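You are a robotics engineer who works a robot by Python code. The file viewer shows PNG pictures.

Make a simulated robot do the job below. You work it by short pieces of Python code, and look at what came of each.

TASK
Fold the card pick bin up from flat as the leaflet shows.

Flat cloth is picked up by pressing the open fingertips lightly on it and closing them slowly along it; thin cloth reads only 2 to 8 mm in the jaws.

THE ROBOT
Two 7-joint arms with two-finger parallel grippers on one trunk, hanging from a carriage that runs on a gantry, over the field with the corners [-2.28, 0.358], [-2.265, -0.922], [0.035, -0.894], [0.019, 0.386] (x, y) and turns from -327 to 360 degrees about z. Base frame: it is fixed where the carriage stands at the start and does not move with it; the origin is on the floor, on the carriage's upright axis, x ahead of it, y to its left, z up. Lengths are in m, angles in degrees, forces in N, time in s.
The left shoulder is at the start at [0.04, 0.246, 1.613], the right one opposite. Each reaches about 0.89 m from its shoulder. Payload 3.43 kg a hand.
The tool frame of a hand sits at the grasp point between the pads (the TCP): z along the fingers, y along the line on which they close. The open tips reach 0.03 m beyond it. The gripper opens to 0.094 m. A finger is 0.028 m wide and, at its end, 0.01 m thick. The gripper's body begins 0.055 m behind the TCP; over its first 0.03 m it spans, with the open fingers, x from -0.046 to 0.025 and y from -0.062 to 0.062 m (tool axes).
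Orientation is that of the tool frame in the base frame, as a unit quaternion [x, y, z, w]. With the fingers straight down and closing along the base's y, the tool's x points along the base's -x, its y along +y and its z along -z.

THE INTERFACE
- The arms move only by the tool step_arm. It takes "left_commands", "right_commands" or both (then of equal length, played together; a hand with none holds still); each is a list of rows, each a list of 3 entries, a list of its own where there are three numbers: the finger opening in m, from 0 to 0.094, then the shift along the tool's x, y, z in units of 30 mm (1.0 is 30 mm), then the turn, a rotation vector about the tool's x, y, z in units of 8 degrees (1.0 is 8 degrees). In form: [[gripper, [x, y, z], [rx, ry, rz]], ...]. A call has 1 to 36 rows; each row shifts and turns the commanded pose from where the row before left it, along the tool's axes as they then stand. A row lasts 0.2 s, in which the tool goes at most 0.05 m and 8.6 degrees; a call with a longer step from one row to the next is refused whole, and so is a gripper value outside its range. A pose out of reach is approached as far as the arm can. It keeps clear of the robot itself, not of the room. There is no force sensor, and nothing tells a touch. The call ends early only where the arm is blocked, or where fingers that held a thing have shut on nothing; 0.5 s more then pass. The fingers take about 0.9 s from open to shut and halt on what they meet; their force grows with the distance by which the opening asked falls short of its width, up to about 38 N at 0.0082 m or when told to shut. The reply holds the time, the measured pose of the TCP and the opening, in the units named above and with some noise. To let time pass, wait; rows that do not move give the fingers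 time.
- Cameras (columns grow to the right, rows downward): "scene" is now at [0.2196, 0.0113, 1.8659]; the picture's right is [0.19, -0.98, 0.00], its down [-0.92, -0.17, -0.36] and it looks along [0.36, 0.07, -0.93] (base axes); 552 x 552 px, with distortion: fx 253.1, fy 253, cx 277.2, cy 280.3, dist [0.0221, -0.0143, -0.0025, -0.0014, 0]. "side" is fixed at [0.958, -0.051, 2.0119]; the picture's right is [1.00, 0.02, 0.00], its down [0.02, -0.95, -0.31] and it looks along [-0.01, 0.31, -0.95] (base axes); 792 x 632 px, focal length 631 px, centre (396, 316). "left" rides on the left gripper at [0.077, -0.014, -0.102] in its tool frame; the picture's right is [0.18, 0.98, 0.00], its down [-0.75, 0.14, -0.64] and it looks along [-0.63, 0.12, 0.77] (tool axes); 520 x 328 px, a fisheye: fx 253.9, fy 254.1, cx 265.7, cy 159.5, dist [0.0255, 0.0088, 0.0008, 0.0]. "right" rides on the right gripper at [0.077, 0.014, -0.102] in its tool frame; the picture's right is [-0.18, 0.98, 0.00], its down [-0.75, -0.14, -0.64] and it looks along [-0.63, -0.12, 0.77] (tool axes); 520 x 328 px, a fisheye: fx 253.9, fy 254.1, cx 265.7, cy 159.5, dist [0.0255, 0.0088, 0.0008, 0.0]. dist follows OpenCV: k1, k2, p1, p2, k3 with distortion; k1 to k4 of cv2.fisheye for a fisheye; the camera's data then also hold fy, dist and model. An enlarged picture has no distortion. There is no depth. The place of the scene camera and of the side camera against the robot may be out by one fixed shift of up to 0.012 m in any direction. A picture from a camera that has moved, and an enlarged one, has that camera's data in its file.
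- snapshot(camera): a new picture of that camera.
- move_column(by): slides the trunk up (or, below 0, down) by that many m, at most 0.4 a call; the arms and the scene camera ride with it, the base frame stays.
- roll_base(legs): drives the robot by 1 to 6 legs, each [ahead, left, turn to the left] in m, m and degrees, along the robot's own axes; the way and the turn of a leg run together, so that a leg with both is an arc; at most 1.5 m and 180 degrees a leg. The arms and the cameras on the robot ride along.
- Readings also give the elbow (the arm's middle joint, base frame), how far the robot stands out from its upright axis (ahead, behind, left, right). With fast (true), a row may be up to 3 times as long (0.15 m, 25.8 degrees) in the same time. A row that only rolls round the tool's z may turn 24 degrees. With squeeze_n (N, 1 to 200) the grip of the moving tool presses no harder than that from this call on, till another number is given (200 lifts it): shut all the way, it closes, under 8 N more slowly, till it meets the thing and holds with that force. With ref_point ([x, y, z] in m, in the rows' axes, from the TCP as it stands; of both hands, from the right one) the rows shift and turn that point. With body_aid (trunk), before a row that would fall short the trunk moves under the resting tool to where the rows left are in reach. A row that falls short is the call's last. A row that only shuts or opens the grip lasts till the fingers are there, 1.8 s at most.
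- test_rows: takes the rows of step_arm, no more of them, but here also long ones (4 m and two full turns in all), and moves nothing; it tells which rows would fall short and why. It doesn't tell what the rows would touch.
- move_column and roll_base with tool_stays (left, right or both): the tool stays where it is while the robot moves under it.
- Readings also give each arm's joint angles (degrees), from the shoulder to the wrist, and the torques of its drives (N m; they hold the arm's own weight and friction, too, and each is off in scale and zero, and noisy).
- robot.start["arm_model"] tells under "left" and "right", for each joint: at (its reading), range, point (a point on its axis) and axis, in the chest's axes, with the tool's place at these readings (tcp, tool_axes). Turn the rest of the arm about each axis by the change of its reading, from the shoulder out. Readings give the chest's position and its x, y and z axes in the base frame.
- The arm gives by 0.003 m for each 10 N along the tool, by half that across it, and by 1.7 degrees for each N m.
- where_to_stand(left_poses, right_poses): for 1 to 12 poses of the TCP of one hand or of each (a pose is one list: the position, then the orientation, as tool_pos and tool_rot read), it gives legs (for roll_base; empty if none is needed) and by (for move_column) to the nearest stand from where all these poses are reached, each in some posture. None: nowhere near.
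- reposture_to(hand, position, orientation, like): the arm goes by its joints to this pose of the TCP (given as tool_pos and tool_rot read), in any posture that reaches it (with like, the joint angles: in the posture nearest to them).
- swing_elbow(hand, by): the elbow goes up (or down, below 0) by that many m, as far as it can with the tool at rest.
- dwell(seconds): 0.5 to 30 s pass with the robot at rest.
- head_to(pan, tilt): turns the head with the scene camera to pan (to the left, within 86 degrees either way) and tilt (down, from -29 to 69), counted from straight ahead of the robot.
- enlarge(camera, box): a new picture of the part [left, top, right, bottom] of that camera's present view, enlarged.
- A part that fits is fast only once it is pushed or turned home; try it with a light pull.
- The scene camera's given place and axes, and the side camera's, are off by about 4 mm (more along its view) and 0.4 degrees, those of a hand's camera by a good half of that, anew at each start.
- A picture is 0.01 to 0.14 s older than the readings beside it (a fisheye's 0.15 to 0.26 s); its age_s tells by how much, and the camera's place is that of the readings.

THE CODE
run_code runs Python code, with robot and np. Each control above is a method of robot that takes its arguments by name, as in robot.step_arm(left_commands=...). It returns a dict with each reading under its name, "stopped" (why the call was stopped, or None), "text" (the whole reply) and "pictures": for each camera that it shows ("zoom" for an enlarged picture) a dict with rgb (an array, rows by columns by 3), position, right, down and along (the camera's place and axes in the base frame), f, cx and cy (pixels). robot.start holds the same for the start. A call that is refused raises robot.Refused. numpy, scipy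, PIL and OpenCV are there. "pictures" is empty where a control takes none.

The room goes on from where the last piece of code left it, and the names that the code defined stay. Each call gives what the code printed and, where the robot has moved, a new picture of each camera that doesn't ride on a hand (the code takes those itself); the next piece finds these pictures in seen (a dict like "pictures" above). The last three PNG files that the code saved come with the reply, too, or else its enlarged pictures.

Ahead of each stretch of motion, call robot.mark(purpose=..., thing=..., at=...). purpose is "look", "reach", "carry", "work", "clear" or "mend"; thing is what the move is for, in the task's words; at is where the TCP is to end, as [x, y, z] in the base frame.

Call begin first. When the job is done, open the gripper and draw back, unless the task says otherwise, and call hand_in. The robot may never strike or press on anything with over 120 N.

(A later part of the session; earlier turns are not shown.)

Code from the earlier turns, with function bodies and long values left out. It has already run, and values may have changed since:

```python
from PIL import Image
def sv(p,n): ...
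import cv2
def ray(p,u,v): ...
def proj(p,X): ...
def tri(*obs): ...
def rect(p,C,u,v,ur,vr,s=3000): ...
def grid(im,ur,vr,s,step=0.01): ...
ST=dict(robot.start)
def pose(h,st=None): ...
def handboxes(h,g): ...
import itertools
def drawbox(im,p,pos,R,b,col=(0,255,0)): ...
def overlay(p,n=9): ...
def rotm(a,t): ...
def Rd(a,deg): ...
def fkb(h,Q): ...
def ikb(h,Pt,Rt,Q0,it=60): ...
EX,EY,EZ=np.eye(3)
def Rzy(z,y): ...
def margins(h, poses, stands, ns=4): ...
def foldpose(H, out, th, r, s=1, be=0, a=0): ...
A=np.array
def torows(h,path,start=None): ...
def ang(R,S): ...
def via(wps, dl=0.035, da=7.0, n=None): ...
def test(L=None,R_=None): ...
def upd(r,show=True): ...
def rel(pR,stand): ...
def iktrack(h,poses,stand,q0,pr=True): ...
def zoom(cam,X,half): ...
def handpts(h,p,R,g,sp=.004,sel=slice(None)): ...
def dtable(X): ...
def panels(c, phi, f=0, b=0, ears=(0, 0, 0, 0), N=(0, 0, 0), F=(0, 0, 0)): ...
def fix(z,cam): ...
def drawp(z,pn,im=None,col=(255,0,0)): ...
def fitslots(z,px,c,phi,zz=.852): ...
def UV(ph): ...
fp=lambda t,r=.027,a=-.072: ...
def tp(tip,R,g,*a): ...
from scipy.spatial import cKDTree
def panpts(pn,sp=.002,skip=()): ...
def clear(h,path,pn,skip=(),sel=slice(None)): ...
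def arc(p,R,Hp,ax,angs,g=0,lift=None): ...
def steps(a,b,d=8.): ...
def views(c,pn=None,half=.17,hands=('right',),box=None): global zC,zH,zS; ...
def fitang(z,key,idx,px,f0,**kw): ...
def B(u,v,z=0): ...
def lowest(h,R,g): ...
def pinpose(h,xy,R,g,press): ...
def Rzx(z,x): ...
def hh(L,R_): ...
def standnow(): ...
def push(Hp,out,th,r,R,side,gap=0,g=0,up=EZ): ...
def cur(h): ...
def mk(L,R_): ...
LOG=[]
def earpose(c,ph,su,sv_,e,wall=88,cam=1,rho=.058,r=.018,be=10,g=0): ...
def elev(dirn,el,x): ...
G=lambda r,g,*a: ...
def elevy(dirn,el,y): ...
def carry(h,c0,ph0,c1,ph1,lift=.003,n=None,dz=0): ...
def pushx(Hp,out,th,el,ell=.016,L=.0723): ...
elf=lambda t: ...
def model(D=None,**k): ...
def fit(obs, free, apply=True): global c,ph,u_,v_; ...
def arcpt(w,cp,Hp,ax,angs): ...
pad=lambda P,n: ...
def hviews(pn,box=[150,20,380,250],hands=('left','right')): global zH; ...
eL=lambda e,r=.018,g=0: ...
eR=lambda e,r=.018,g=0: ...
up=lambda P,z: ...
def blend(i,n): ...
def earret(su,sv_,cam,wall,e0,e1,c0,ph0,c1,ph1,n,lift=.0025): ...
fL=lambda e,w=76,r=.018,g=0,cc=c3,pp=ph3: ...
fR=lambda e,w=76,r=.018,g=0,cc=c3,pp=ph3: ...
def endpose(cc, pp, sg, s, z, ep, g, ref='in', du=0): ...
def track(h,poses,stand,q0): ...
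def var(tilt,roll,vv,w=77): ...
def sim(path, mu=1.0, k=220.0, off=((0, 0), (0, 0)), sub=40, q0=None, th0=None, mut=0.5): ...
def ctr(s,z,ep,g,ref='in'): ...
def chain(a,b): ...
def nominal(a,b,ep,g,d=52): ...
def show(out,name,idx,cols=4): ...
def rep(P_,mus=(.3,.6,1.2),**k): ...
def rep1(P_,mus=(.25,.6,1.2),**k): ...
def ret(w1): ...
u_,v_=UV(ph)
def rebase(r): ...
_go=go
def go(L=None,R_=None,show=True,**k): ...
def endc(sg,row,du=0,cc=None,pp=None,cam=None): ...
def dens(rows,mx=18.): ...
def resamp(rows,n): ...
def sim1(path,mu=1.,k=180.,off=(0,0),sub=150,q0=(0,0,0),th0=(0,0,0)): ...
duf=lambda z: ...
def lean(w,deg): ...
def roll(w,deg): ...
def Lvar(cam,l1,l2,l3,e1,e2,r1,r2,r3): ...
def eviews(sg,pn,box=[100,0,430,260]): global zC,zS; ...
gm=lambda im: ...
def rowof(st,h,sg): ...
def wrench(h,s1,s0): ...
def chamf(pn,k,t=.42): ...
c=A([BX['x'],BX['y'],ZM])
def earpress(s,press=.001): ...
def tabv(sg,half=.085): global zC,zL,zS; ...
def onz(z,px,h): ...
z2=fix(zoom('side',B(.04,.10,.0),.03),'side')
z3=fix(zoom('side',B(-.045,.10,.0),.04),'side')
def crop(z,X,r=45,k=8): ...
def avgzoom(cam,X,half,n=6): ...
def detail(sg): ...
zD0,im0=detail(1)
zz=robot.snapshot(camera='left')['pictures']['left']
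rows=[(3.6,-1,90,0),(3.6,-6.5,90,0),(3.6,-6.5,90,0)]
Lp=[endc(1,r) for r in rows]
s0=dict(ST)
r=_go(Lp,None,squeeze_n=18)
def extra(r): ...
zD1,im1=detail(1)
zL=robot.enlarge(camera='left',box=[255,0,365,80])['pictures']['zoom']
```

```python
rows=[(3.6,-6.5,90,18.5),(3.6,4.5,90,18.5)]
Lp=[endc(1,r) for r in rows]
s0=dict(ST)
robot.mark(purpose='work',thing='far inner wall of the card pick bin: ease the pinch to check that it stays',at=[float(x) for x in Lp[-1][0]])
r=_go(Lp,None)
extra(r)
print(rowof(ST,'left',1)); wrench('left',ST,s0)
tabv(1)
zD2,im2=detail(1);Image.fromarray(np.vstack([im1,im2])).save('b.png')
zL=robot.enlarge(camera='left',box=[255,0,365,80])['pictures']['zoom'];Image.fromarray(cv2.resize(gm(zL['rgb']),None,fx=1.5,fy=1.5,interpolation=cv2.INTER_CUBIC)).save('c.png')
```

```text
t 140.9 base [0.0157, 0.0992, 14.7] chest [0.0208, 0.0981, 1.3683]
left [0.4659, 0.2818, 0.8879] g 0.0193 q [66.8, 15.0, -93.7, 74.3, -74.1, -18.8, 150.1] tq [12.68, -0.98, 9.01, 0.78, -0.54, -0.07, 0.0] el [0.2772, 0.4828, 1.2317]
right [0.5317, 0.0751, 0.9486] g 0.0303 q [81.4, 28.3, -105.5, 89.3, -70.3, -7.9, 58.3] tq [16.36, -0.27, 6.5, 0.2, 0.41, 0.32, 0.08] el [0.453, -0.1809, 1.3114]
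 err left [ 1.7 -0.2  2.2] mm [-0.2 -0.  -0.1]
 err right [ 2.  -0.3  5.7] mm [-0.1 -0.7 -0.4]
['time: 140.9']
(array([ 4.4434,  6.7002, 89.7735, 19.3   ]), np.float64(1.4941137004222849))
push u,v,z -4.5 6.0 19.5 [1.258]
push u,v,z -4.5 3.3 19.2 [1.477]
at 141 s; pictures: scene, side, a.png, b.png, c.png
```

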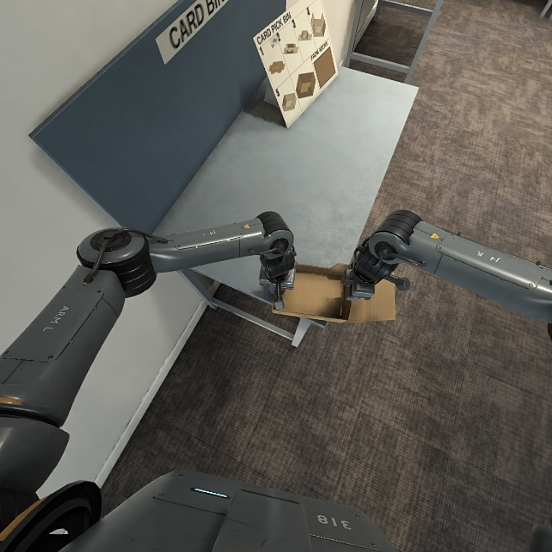

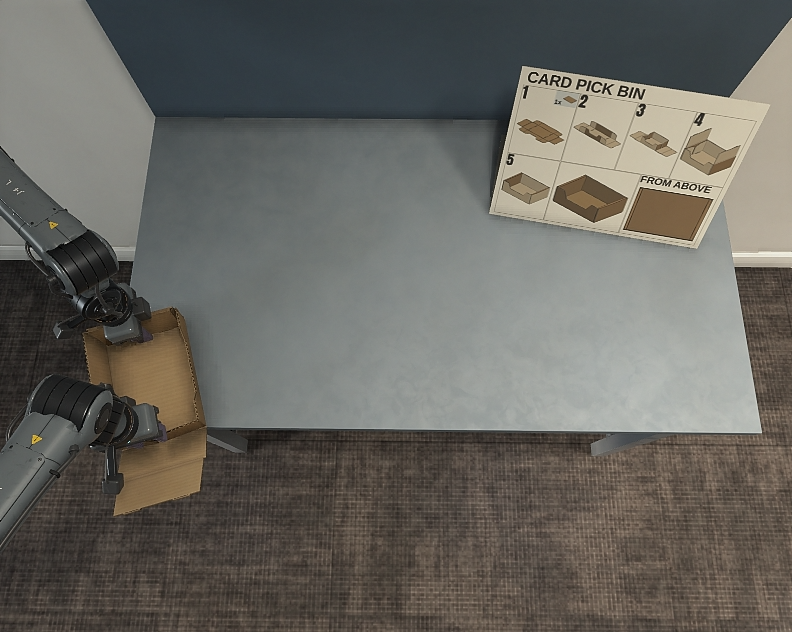

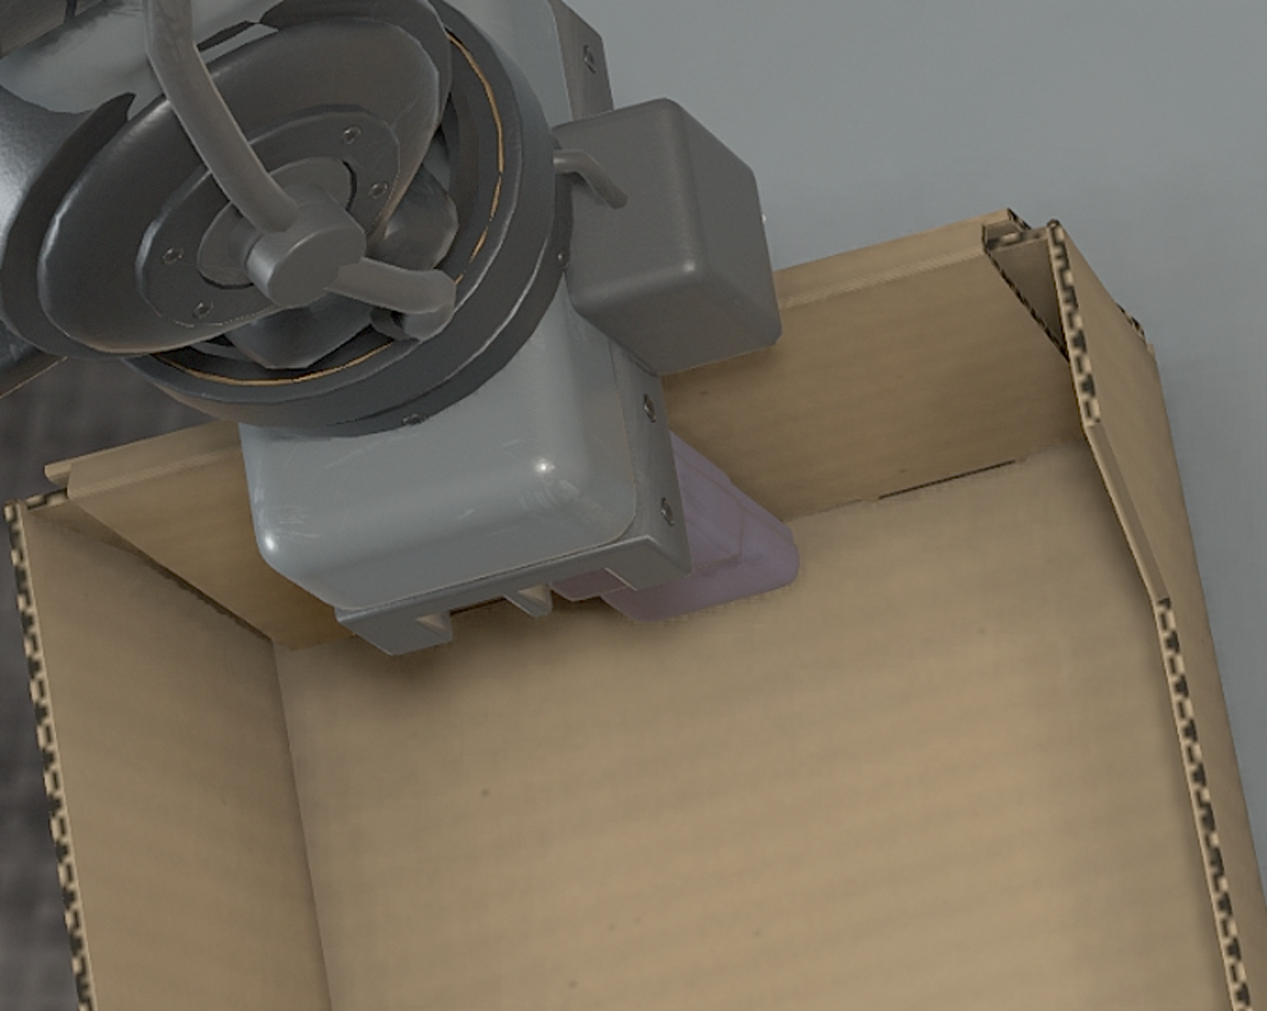

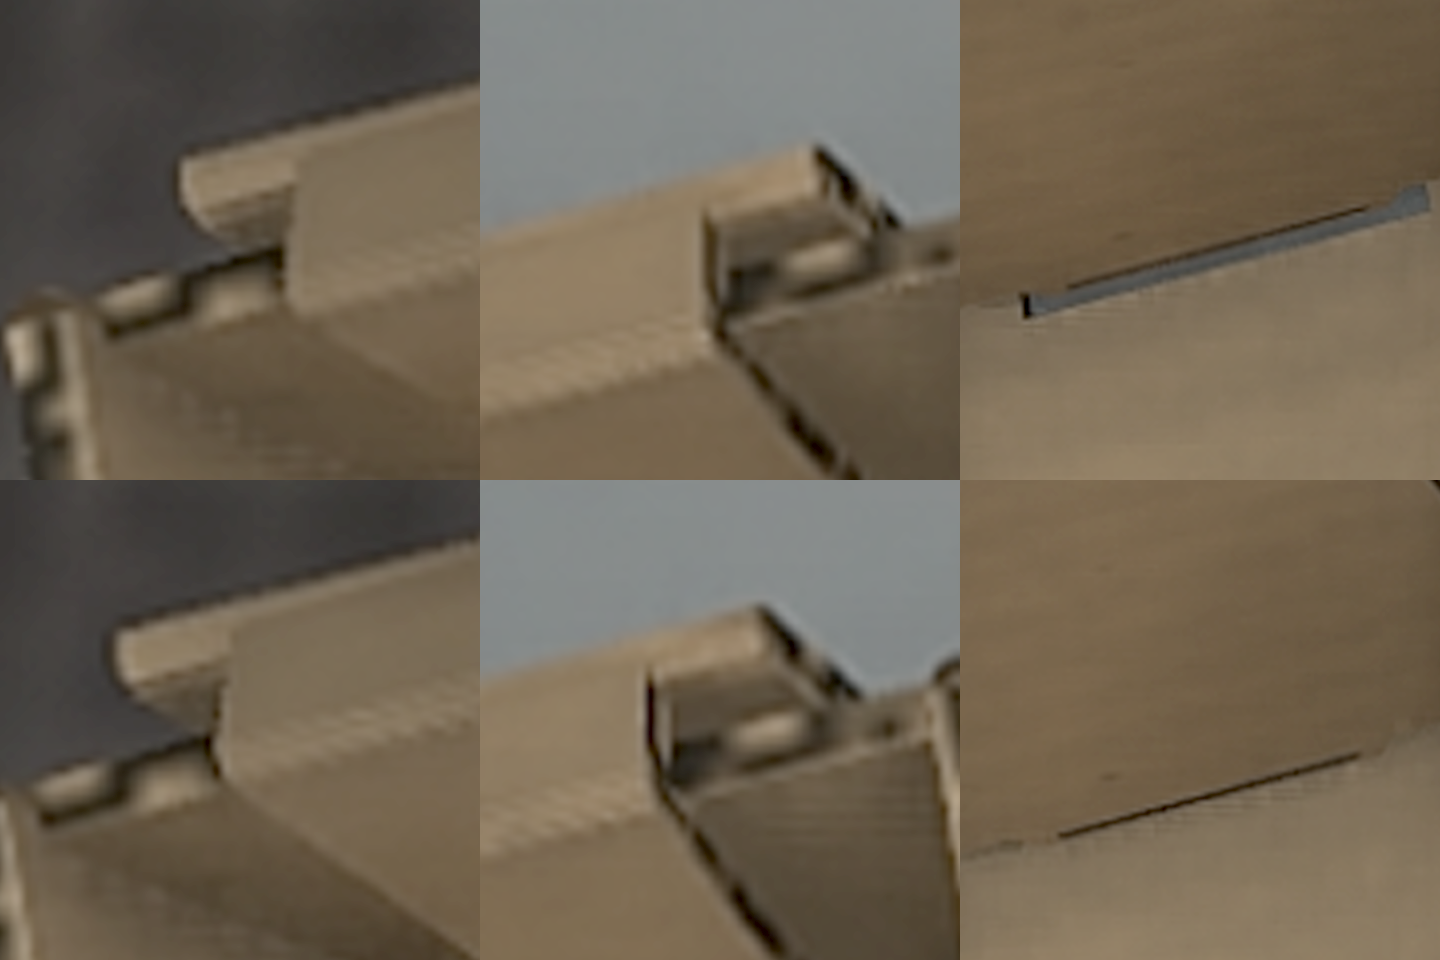

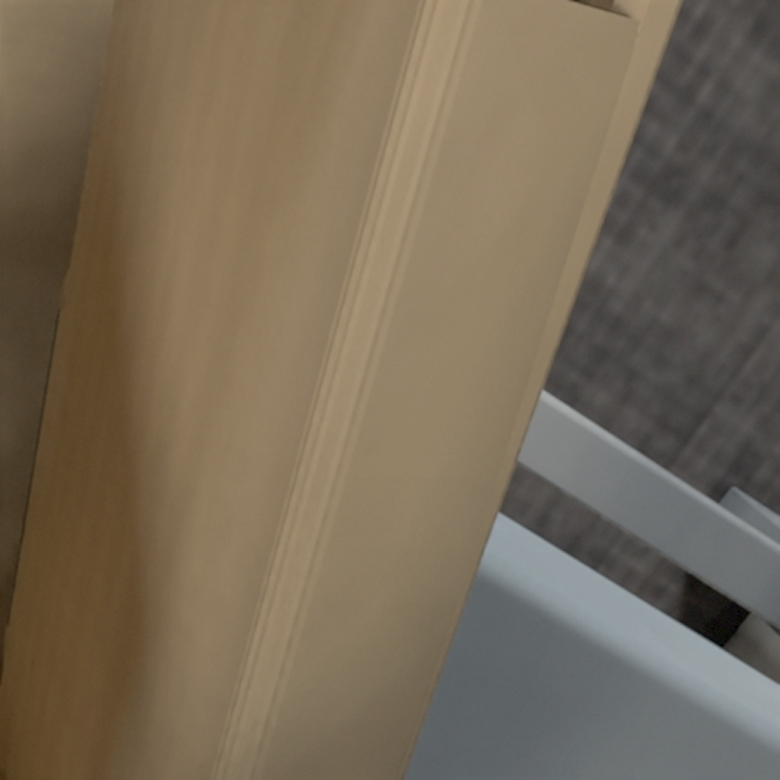

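```python
def avgh(h,box,n=8):
    zs=[robot.enlarge(camera=h,box=box)['pictures']['zoom'] for i in range(n)];z=zs[0];z['rgb']=np.mean([a['rgb'] for a in zs],0).round().astype(np.uint8);return z
zL=avgh('left',[40,0,290,200]);zS=avgzoom('side',B(0,.03,.0),.105,8)
def rect(z,h=1.45,k=5,ur=(-85,85),vr=(-70,115)):
    U,V=np.meshgrid(np.arange(ur[0],ur[1],1/k),np.arange(vr[1],vr[0],-1/k));X=c+U[...,None]/1000*u_+V[...,None]/1000*v_+EZ*h/1000
    q=proj(z,X.reshape(-1,3)).reshape(*U.shape,2).astype(np.float32);return cv2.remap(z['rgb'],q[...,0],q[...,1],cv2.INTER_CUBIC)
def hp(im,s=12,gain=9):
    g=im.astype(float).mean(2);b=cv2.GaussianBlur(g,(0,0),s);return np.clip(128+gain*100*(g-b)/(b+5),0,255).astype(np.uint8)
r1,r2=rect(zS),rect(zL)
Image.fromarray(np.hstack([hp(r1),hp(r2)])).save('a.png');Image.fromarray(np.hstack([gm(r1),gm(r2)])).save('b.png')
zF=avgh('left',[215,70,275,130]);Image.fromarray(cv2.resize(gm(gm(zF['rgb'])),None,fx=1.5,fy=1.5,interpolation=cv2.INTER_CUBIC)).save('c.png')
print(zL['position'],zL['f'],zL['rgb'].shape)
for s in LOG[-14:]: print(s['time'],s['left_tool_pos'],s['chest position'],s['left_joint torques'])
```

```text
[0.3988 0.2443 0.9894] 341.6 (520, 520, 3)
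112.5 [0.47, 0.2492, 0.9793] [0.0207, 0.1002, 1.3672] [6.67, -8.52, -0.71, 10.08, -0.17, 0.44, 0.05]
120.0 [0.3716, 0.462, 0.8261] [0.021, 0.0986, 1.3676] [8.2, 10.38, 8.41, 5.4, -0.05, 0.67, 0.0]
123.3 [0.4572, 0.3093, 0.9646] [0.0213, 0.0987, 1.3681] [9.48, 4.48, 8.28, 6.09, 0.38, 0.64, -0.01]
125.3 [0.4686, 0.2772, 0.9533] [0.0195, 0.0996, 1.3676] [9.74, -0.23, 6.74, 2.95, 0.26, -0.24, 0.18]
126.3 [0.4693, 0.2713, 0.9566] [0.0211, 0.0989, 1.369] [5.19, 12.0, -0.85, -8.12, -1.82, -3.04, 0.11]
130.3 [0.4672, 0.2769, 0.9568] [0.0201, 0.099, 1.3688] [11.33, -0.17, 9.6, 3.44, 0.19, 0.18, 0.04]
131.8 [0.4655, 0.2796, 0.9555] [0.0204, 0.0988, 1.3688] [12.02, -0.29, 10.11, 4.02, 0.38, 0.29, 0.07]
133.0 [0.468, 0.2782, 0.9537] [0.0215, 0.1005, 1.3694] [11.48, -0.15, 10.11, 4.12, 0.24, 0.26, 0.01]
134.0 [0.4692, 0.2706, 0.9344] [0.0217, 0.1002, 1.3689] [12.15, -0.43, 9.11, 1.68, -0.37, -0.01, 0.06]
135.4 [0.468, 0.2764, 0.9041] [0.0215, 0.0989, 1.3676] [11.87, -1.64, 9.1, 1.25, -0.03, 0.06, -0.03]
136.6 [0.4669, 0.2825, 0.903] [0.0216, 0.0989, 1.3677] [11.48, -2.02, 7.48, 0.08, -0.29, -0.1, 0.08]
138.5 [0.4668, 0.2827, 0.8875] [0.0214, 0.099, 1.3677] [13.23, -4.25, 10.12, 2.09, 0.06, 0.33, 0.04]
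139.5 [0.4661, 0.2831, 0.8869] [0.021, 0.1005, 1.3682] [7.73, -2.8, 5.32, -2.12, 1.22, -0.18, 0.06]
140.9 [0.4659, 0.2818, 0.8879] [0.0208, 0.0981, 1.3683] [12.68, -0.98, 9.01, 0.78, -0.54, -0.07, 0.0]
at 141 s; pictures: a.png, b.png, c.png
```

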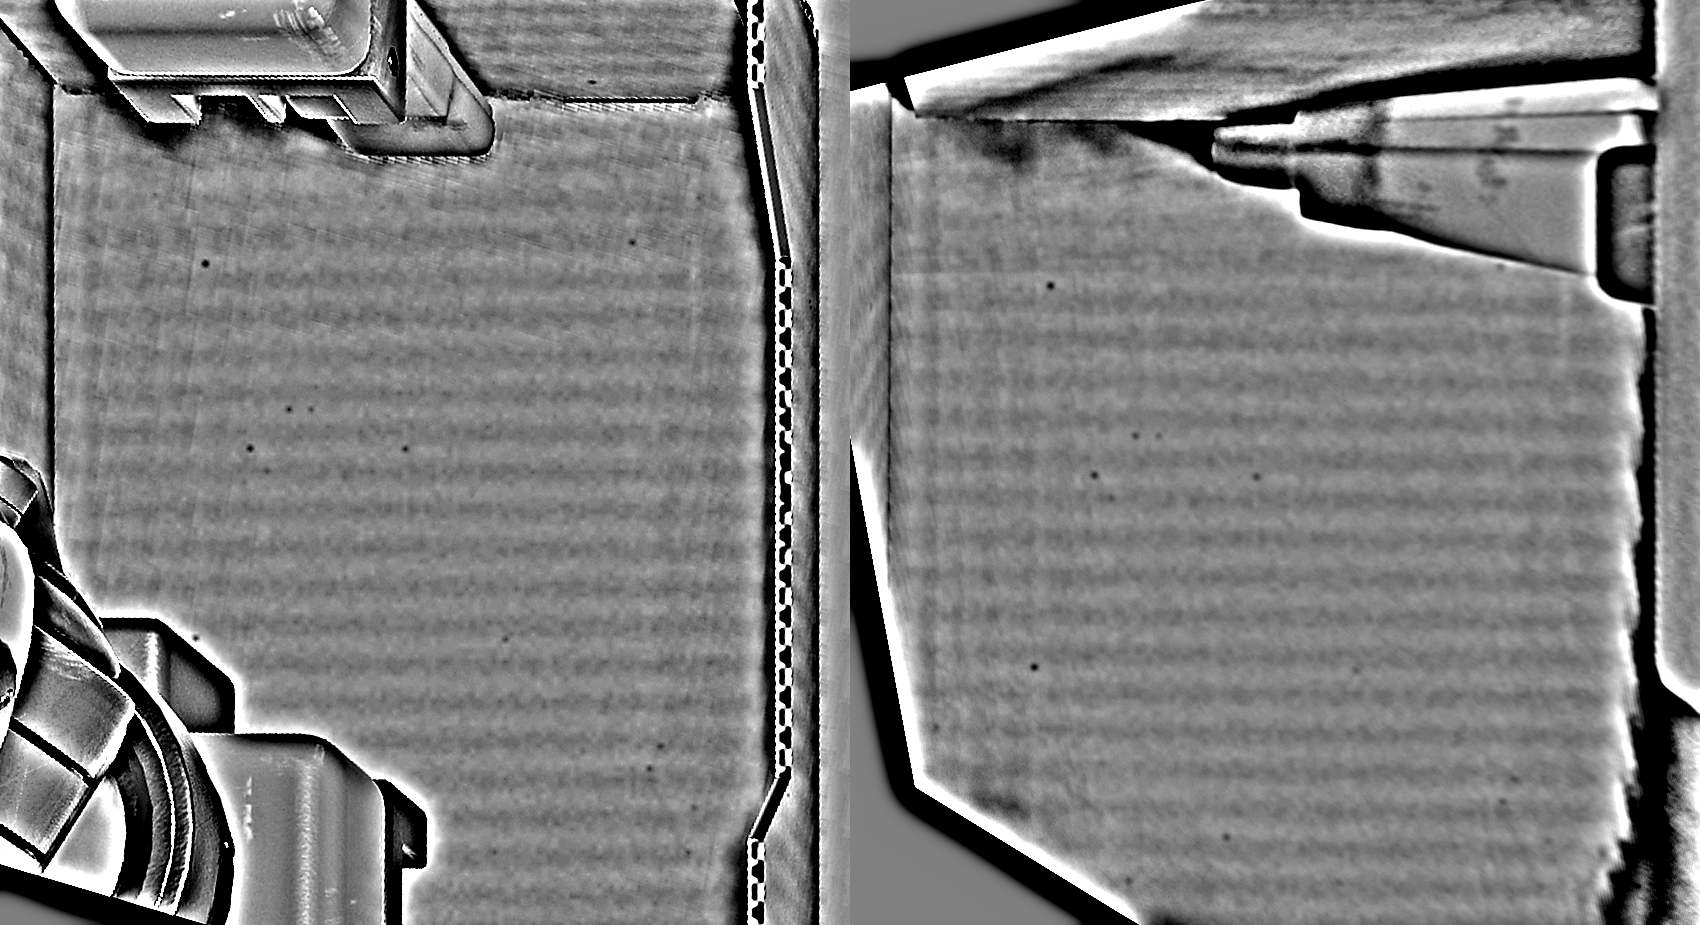

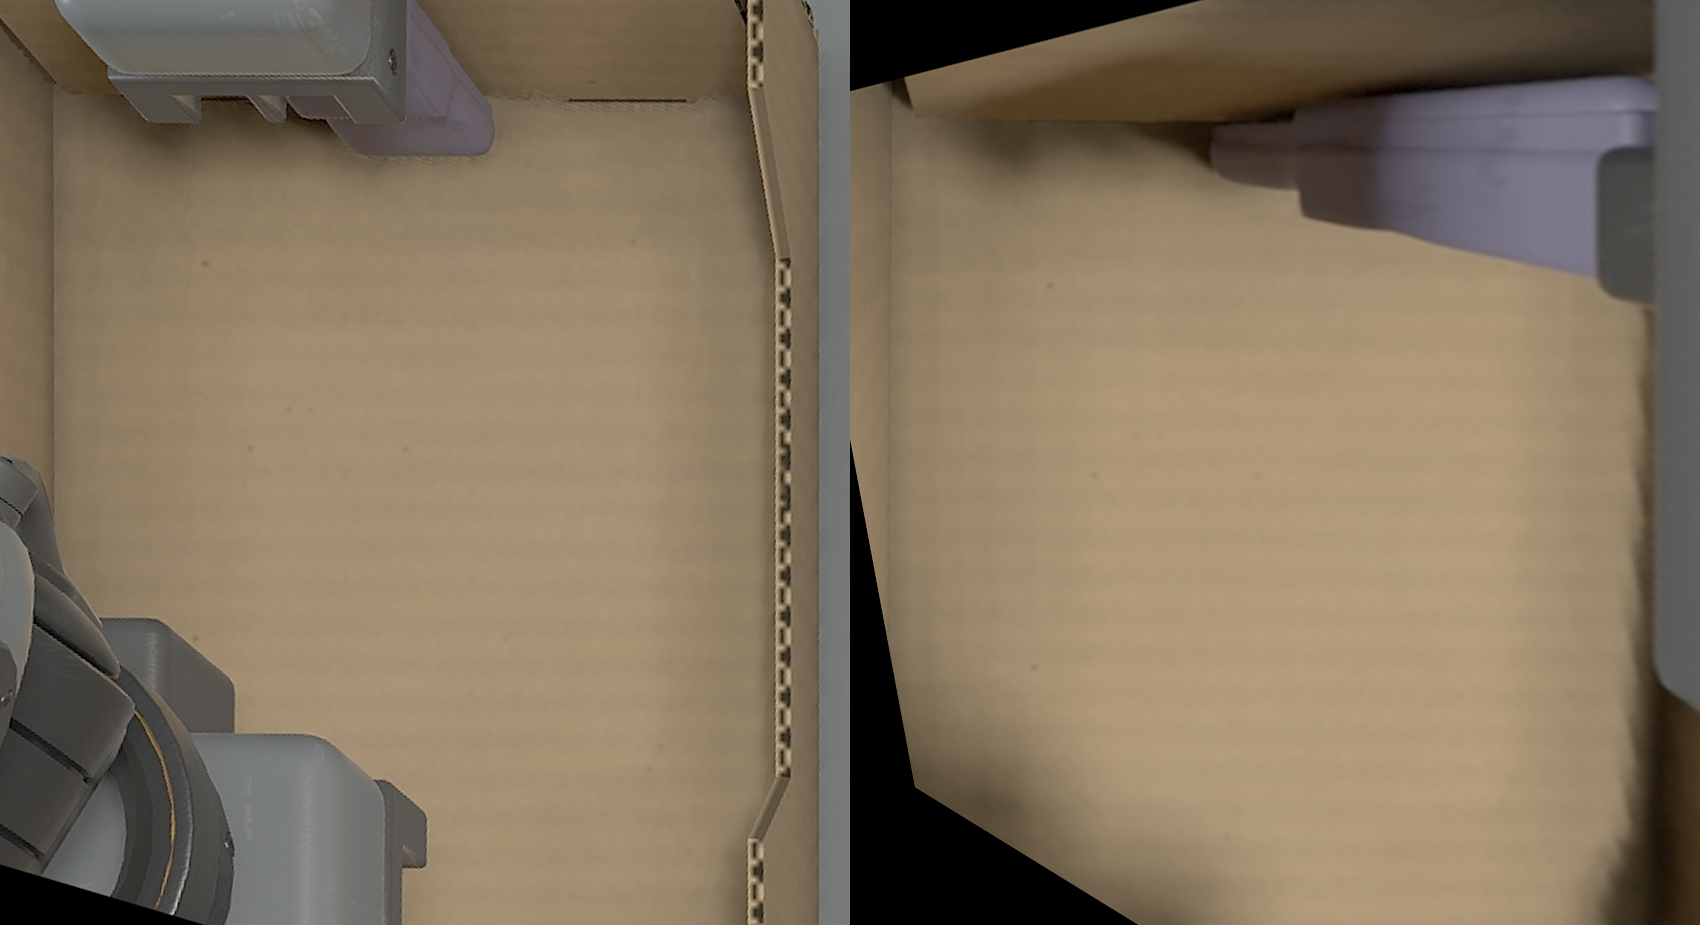

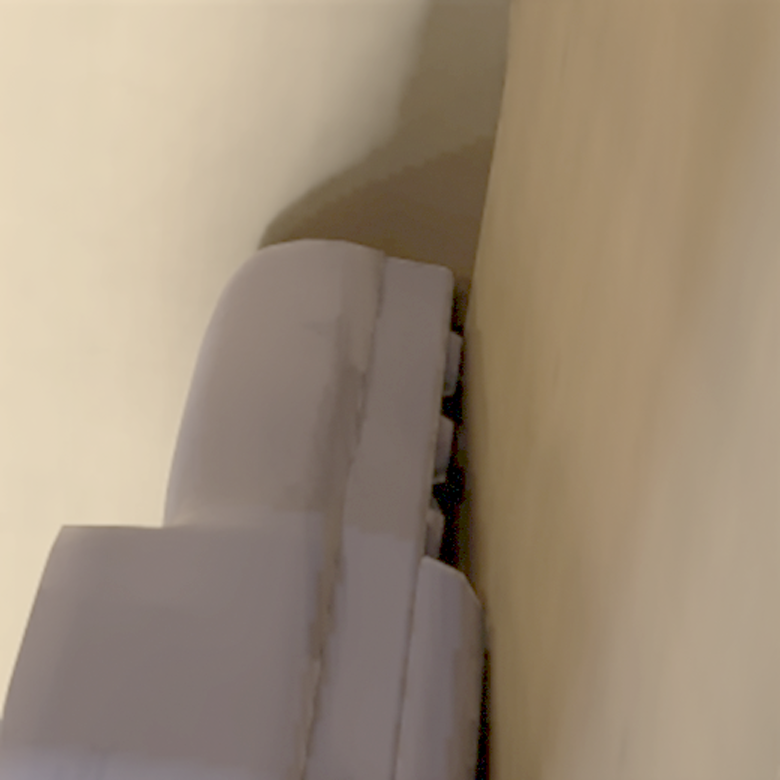

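```python
for h in('left','right'): print(h,[j['range'] for j in robot.start['arm_model'][h]['joints']] if 'joints' in robot.start['arm_model'][h] else robot.start['arm_model'][h])
zS=fix(zoom('side',B(0,0.0,.10),.22),'side');zC=fix(zoom('scene',B(0,0,.1),.25),'scene')
def drawh(z,im,h,w,col=(0,255,0)):
    im=im.copy()
    for b in handboxes(h,w[2]):
        X=A(list(itertools.product(*b)))@w[1].T+w[0];q=proj(z,X)
        for i in range(8):
            for j in(1,2,4):
                if not i&j: cv2.line(im,tuple(int(a) for a in q[i]),tuple(int(a) for a in q[i|j]),col,1,cv2.LINE_AA)
    return im
for z,nm in((zS,'a.png'),(zC,'b.png')):
    im=drawp(z,model())
    for h in('left','right'): im=drawh(z,im,h,(*pose(h),ST[h+'_gripper_width']))
    Image.fromarray(cv2.resize(im,None,fx=1.5,fy=1.5,interpolation=cv2.INTER_CUBIC)).save(nm)
```

```text
left {'at': [14.91, 4.32, 17.01, 84.01, -1.98, -99.52, -15.58], 'range': [[-66.0, 170.0], [-23.0, 147.0], [-147.0, 147.0], [2.0, 144.0], [-84.0, 84.0], [-115.0, 115.0], [-172.0, 172.0]], 'point': [[0.04, 0.1732, 0.0], [0.04, 0.2462, 0.0], [0.0661, 0.2538, -0.0979], [0.1557, 0.2808, -0.3181], [0.4267, 0.3666, -0.3021], [0.501, 0.3873, -0.2892], [0.501, 0.3873, -0.3442]], 'axis': [[0.0, -1.0, 0.0], [0.9663, 0.0, 0.2573], [-0.2566, -0.0753, 0.9636], [0.3013, -0.9535, 0.0057], [-0.1594, -0.0444, 0.9862], [0.2685, -0.9633, 0.0], [-0.0001, 0.0, 1.0]], 'slides': [False, False, False, False, False, False, False], 'tcp': [0.501, 0.3873, -0.4792], 'tool_axes': [[-1.0, 0.0, -0.0001], [0.0, 1.0, 0.0], [0.0001, 0.0, -1.0]]}
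right {'at': [20.25, -6.53, -20.05, 84.56, 3.9, -105.79, 17.27], 'range': [[-66.0, 170.0], [-23.0, 147.0], [-147.0, 147.0], [2.0, 144.0], [-84.0, 84.0], [-115.0, 115.0], [-172.0, 172.0]], 'point': [[0.04, -0.1732, 0.0], [0.04, -0.2462, 0.0], [0.0749, -0.2346, -0.0947], [0.1836, -0.197, -0.3045], [0.4455, -0.0955, -0.2577], [0.5173, -0.0731, -0.2364], [0.5173, -0.0731, -0.2914]], 'axis': [[0.0, -1.0, 0.0], [-0.9382, 0.0, -0.346], [0.3438, 0.1136, -0.9321], [0.3587, -0.9333, 0.0185], [0.2599, 0.0808, -0.9622], [0.2969, -0.9549, 0.0], [0.0001, 0.0, -1.0]], 'slides': [False, False, False, False, False, False, False], 'tcp': [0.5173, -0.0731, -0.4264], 'tool_axes': [[-1.0, -0.0001, -0.0001], [-0.0001, 1.0, 0.0], [0.0001, 0.0, -1.0]]}
at 141 s; pictures: a.png, b.png
```

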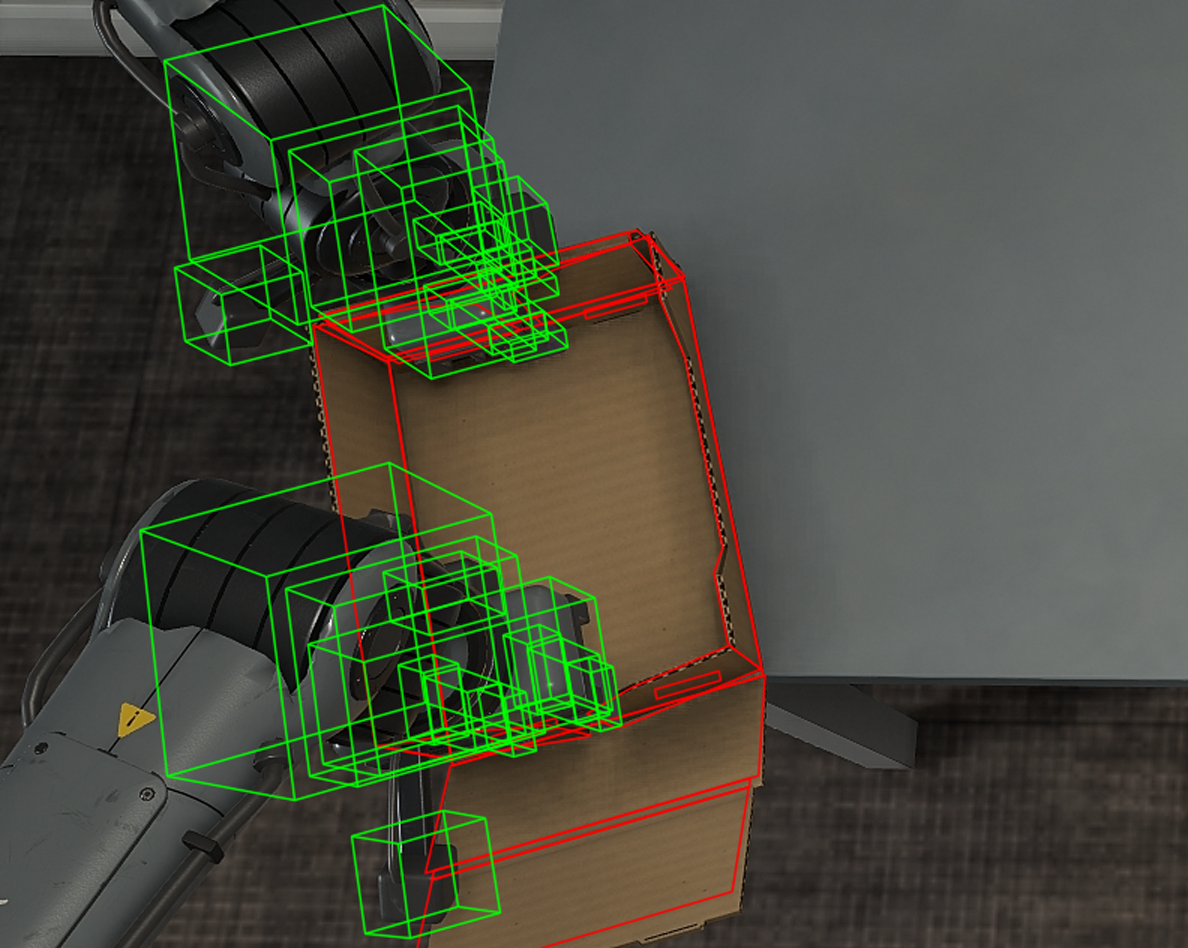

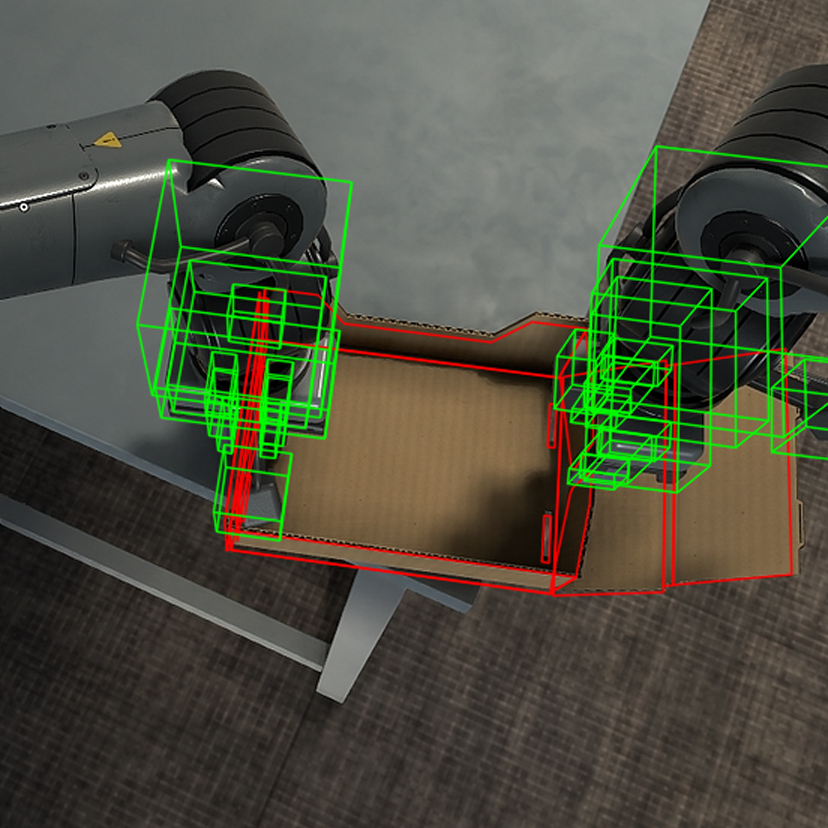

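```python
TL=cKDTree(handpts('left',*pose('left'),.013,sp=.005))
def toppose(al,tau,du=62,z=82,ro=0,sg=1,dv=101.5,g=0,cam=1):
    d=-sg*v_*np.cos(np.radians(al))+u_*np.sin(np.radians(al));zz=-(d*np.sin(np.radians(tau))+EZ*np.cos(np.radians(tau)))
    return tp(B(du/1000,sg*dv/1000,z/1000),Rzx(zz,cam*d)@Rd(EZ,ro),g)
for al in(0,15,30,45,60):
    for tau in(25,35,45):
        w=toppose(al,tau);Hh=handpts('right',w[0],w[1],.0,sp=.005);d=TL.query(Hh)[0];loc=(Hh[d.argmin()]-w[0])@w[1]
        far=((Hh-w[0])@w[1])[:,2]<-.055
        path=via([cur('right'),up([cur('right')],.025)[0],up([w],.02)[0],w])
        t=robot.test_rows(**mk(None,path))['text']
        print(al,tau,'clear',round(d.min()*1000),'body',round(d[far].min()*1000),t[:160].replace('\n',' '));iktrack('right',[w],standnow(),ST['right_joint angles'])
```

```text
0 25 clear 1 body 1 right hand would fall short: row 6, 7 (row 6: the arm would meet the other arm; short by 0.014 m and 1.0 degrees; the last pose is in reach with the trunk moved
   [  80.    9. -106.   68.  -49.   11.   59.] 0.0 elbow [ 0.45 -0.07  1.3 ]
0 35 clear 1 body 1 right hand would fall short: row 7 (row 7: the arm would meet the other arm; short by 0.017 m and 5.0 degrees; another posture of the arm reaches the last pose;
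   [  76.   15. -102.   70.  -43.   14.   54.] 0.0 elbow [ 0.45 -0.1   1.28]
0 45 clear 1 body 2 every row is in reach
   [ 71.  19. -98.  70. -37.  19.  49.] 0.0 elbow [ 0.44 -0.13  1.25]
15 25 clear 1 body 1 right hand would fall short: row 6, 7 (row 6: the arm would meet the other arm; short by 0.008 m and 1.0 degrees; the last pose is in reach with the trunk moved
   [  82.    4. -111.   59.  -51.   23.   44.] 0.0 elbow [ 0.44 -0.04  1.31]
15 35 clear 1 body 3 every row is in reach
   [  79.    8. -108.   58.  -46.   29.   40.] 0.0 elbow [ 0.45 -0.06  1.29]
15 45 clear 3 body 10 every row is in reach
   [  75.   10. -106.   55.  -41.   37.   37.] 0.0 elbow [ 0.44 -0.08  1.27]
30 25 clear 1 body 1 every row is in reach
   [  84.   -4. -119.   48.  -52.   36.   29.] 0.0 elbow [0.43 0.   1.32]
30 35 clear 5 body 9 every row is in reach
   [  82.   -3. -121.   43.  -47.   48.   28.] 0.0 elbow [ 0.43 -0.    1.3 ]
30 45 clear 7 body 20 every row is in reach
   [  79.   -3. -124.   37.  -37.   61.   31.] 0.0 elbow [ 0.43 -0.01  1.28]
45 25 clear 2 body 2 every row is in reach
   [  85.  -13. -134.   37.  -48.   54.   19.] 0.0 elbow [0.41 0.05 1.32]
45 35 clear 6 body 17 every row is in reach
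   [  82.  -13. -143.   31.  -30.   69.   30.] 0.0 elbow [0.41 0.04 1.3 ]
45 45 clear 8 body 30 every row is in reach
   [  70.  -14. -147.   10.   -0.   87.   53.] 0.0074 elbow [0.38 0.04 1.23]
60 25 clear 5 body 7 right hand would fall short: row 11 (row 11: joint 3 at its end (1 is at the shoulder); short by 0.014 m and 1.0 degrees; another posture of the arm reaches the
   [  84.  -20. -147.   29.  -34.   69.   18.] 0.0357 elbow [0.39 0.08 1.31]
60 35 clear 8 body 24 right hand would fall short: row 11, 12 (row 11: joint 3 at its end (1 is at the shoulder); short by 0.01 m and 7.0 degrees; the last pose is in reach with the 
   [  74.  -19. -147.   11.   -1.   88.   45.] 0.0835 elbow [0.37 0.07 1.25]
60 45 clear 9 body 39 right hand would fall short: row 10, 11, 12 (row 10: joint 3 at its end (1 is at the shoulder); short by 0.014 m and 6.0 degrees; the last pose is in reach with
   [  77.  -13. -147.   22.    0.   88.   44.] 0.0631 elbow [0.4  0.04 1.27]
at 141 s; pictures: scene, side
```

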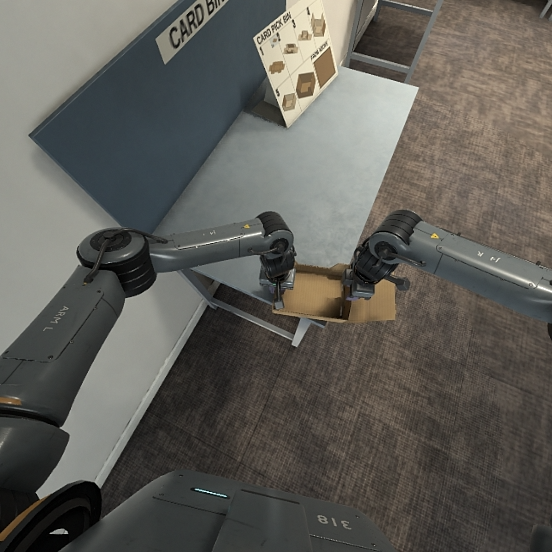

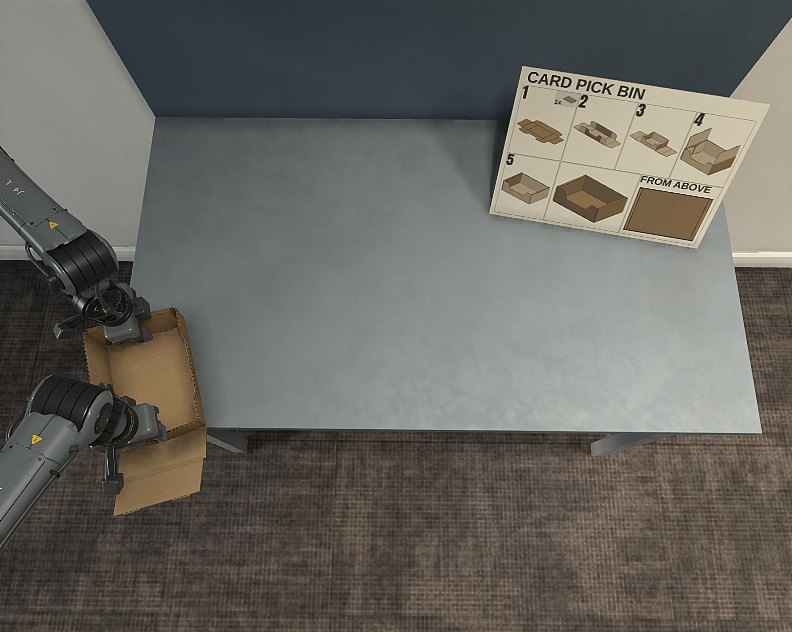

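```python
def edgepose(al,tau,du,dv,z,sg=1,back=0,cam=1):
    w=toppose(al,tau,du,z,0,sg,dv,0,cam);return (w[0]-cam*.014*w[1][:,0]-back/1000*w[1][:,2],w[1],0)
r0=cur('right')
wH=edgepose(27,48,69,99,90,back=5)
Rp=via([r0,(r0[0]+EZ*.028+v_*.004,Rd(u_,5)@r0[1],r0[2]),edgepose(22,40,72,92,92,back=32),wH])
print(len(Rp));pn=model(F2=178)
clear('right',Rp,pn);hh([(*pose('left'),.013)],Rp+[edgepose(27,48,68,102,84),edgepose(27,48,68,102,78)]);test(None,Rp+[edgepose(27,48,68,102,84),edgepose(27,48,68,102,60)])
iktrack('right',[wH],standnow(),ST['right_joint angles']);print([round(w[2],3) for w in Rp])
```

```text
9
right 22fN/93 29fN/98 51fN/104 59f/109 -/112 51f/115 44f/117 40f/114 19Fi/95
hand-hand [127, 118, 97, 65, 33, 18, 13, 14, 7, 3, 6]
rows [11] every row is in reach
   [  79.    1. -119.   41.  -38.   59.   32.] 0.0 elbow [ 0.44 -0.02  1.29]
[np.float64(0.028), np.float64(0.024), np.float64(0.019), np.float64(0.015), np.float64(0.011), np.float64(0.006), np.float64(0.002), np.float64(0.0), np.float64(0.0)]
at 141 s; pictures: scene, side
```

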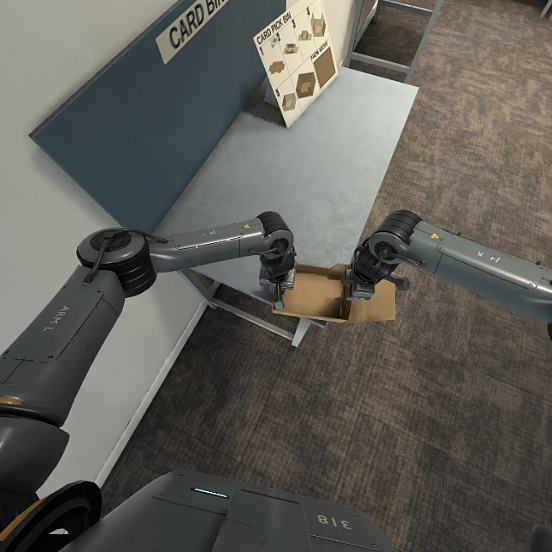

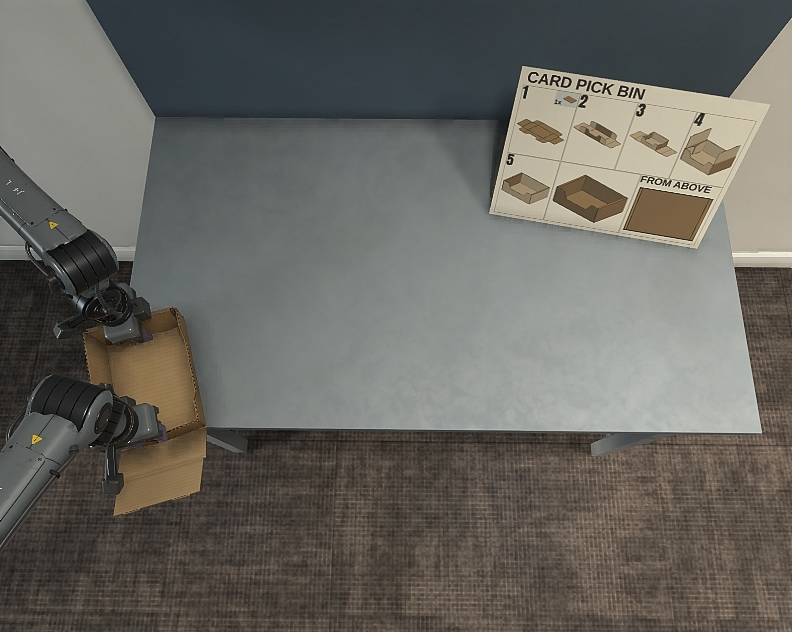

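```python
Lp=[endc(1,(3.6,4.5,90,0))]
robot.mark(purpose='work',thing='far inner wall of the card pick bin: press it against the ears',at=[float(x) for x in Lp[-1][0]])
go(Lp,None,squeeze_n=30)
wH=edgepose(27,48,69,99,87,back=9)
Rp=via([r0,(r0[0]+EZ*.028+v_*.004,Rd(u_,5)@r0[1],r0[2]),edgepose(24,42,74,92,88,back=34),wH])
Rp=[(w[0],w[1],w[2] if i==0 else 0) for i,w in enumerate(Rp)]
robot.mark(purpose='reach',thing='top of the far inner wall of the card pick bin',at=[float(x) for x in wH[0]])
r=go(None,Rp);extra(r)
zS=fix(zoom('side',B(.03,.07,.06),.10),'side');zC=fix(zoom('scene',B(0.03,.07,.06),.12),'scene')
im=drawp(zS,model())
im=drawh(zS,im,'right',(*pose('right'),0))
Image.fromarray(np.hstack([gm(zS['rgb']),im])).save('a.png');Image.fromarray(np.hstack([gm(zC['rgb']),drawh(zC,drawp(zC,model()),'right',(*pose('right'),0))])).save('b.png')
zR=avgh('right',[150,0,380,200],3);Image.fromarray(cv2.resize(np.hstack([gm(zR['rgb']),drawh(zR,drawp(zR,model()),'right',(*pose('right'),0))]),None,fx=1.5,fy=1.5)).save('c.png')
```

```text
t 142.3 base [0.0157, 0.0993, 14.7] chest [0.0215, 0.0983, 1.3676]
left [0.4657, 0.2831, 0.887] g 0.0129 q [66.9, 14.5, -94.0, 73.8, -74.7, -19.0, 150.4] tq [13.25, -4.2, 11.93, 2.95, 0.46, 0.47, 0.02] el [0.2793, 0.4791, 1.237]
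right [0.5308, 0.0772, 0.9477] g 0.0302 q [81.4, 28.3, -105.5, 89.3, -70.3, -7.9, 58.3] tq [16.55, -0.31, 6.49, 0.34, 0.37, 0.46, 0.1] el [0.453, -0.1789, 1.3125]
 err left [1.5 1.1 1.3] mm [0.8 0.2 0. ]
 err right [1.1 1.8 4.8] mm [-0.1 -0.7 -0.4]
t 144.6 base [0.0157, 0.0993, 14.7] chest [0.0213, 0.098, 1.3672]
left [0.4655, 0.2822, 0.8875] g 0.0128 q [66.8, 15.0, -93.7, 74.3, -74.1, -18.9, 150.2] tq [13.07, -2.7, 10.27, 1.69, -0.18, 0.22, 0.05] el [0.2779, 0.4828, 1.2334]
right [0.5455, 0.2823, 0.9735] g 0.0001 q [76.8, -3.2, -113.3, 30.3, -54.0, 58.9, 17.0] tq [25.13, -1.57, 5.19, -2.37, 0.44, 0.82, 0.13] el [0.423, 0.0009, 1.2772]
 err left [1.3 0.2 1.8] mm [0. 0. 0.]
 err right [ 0.1 -1.5 -1.2] mm [-0.1 -0.   0.1]
['time: 144.6']
at 145 s; pictures: scene, side, a.png, b.png, c.png
```

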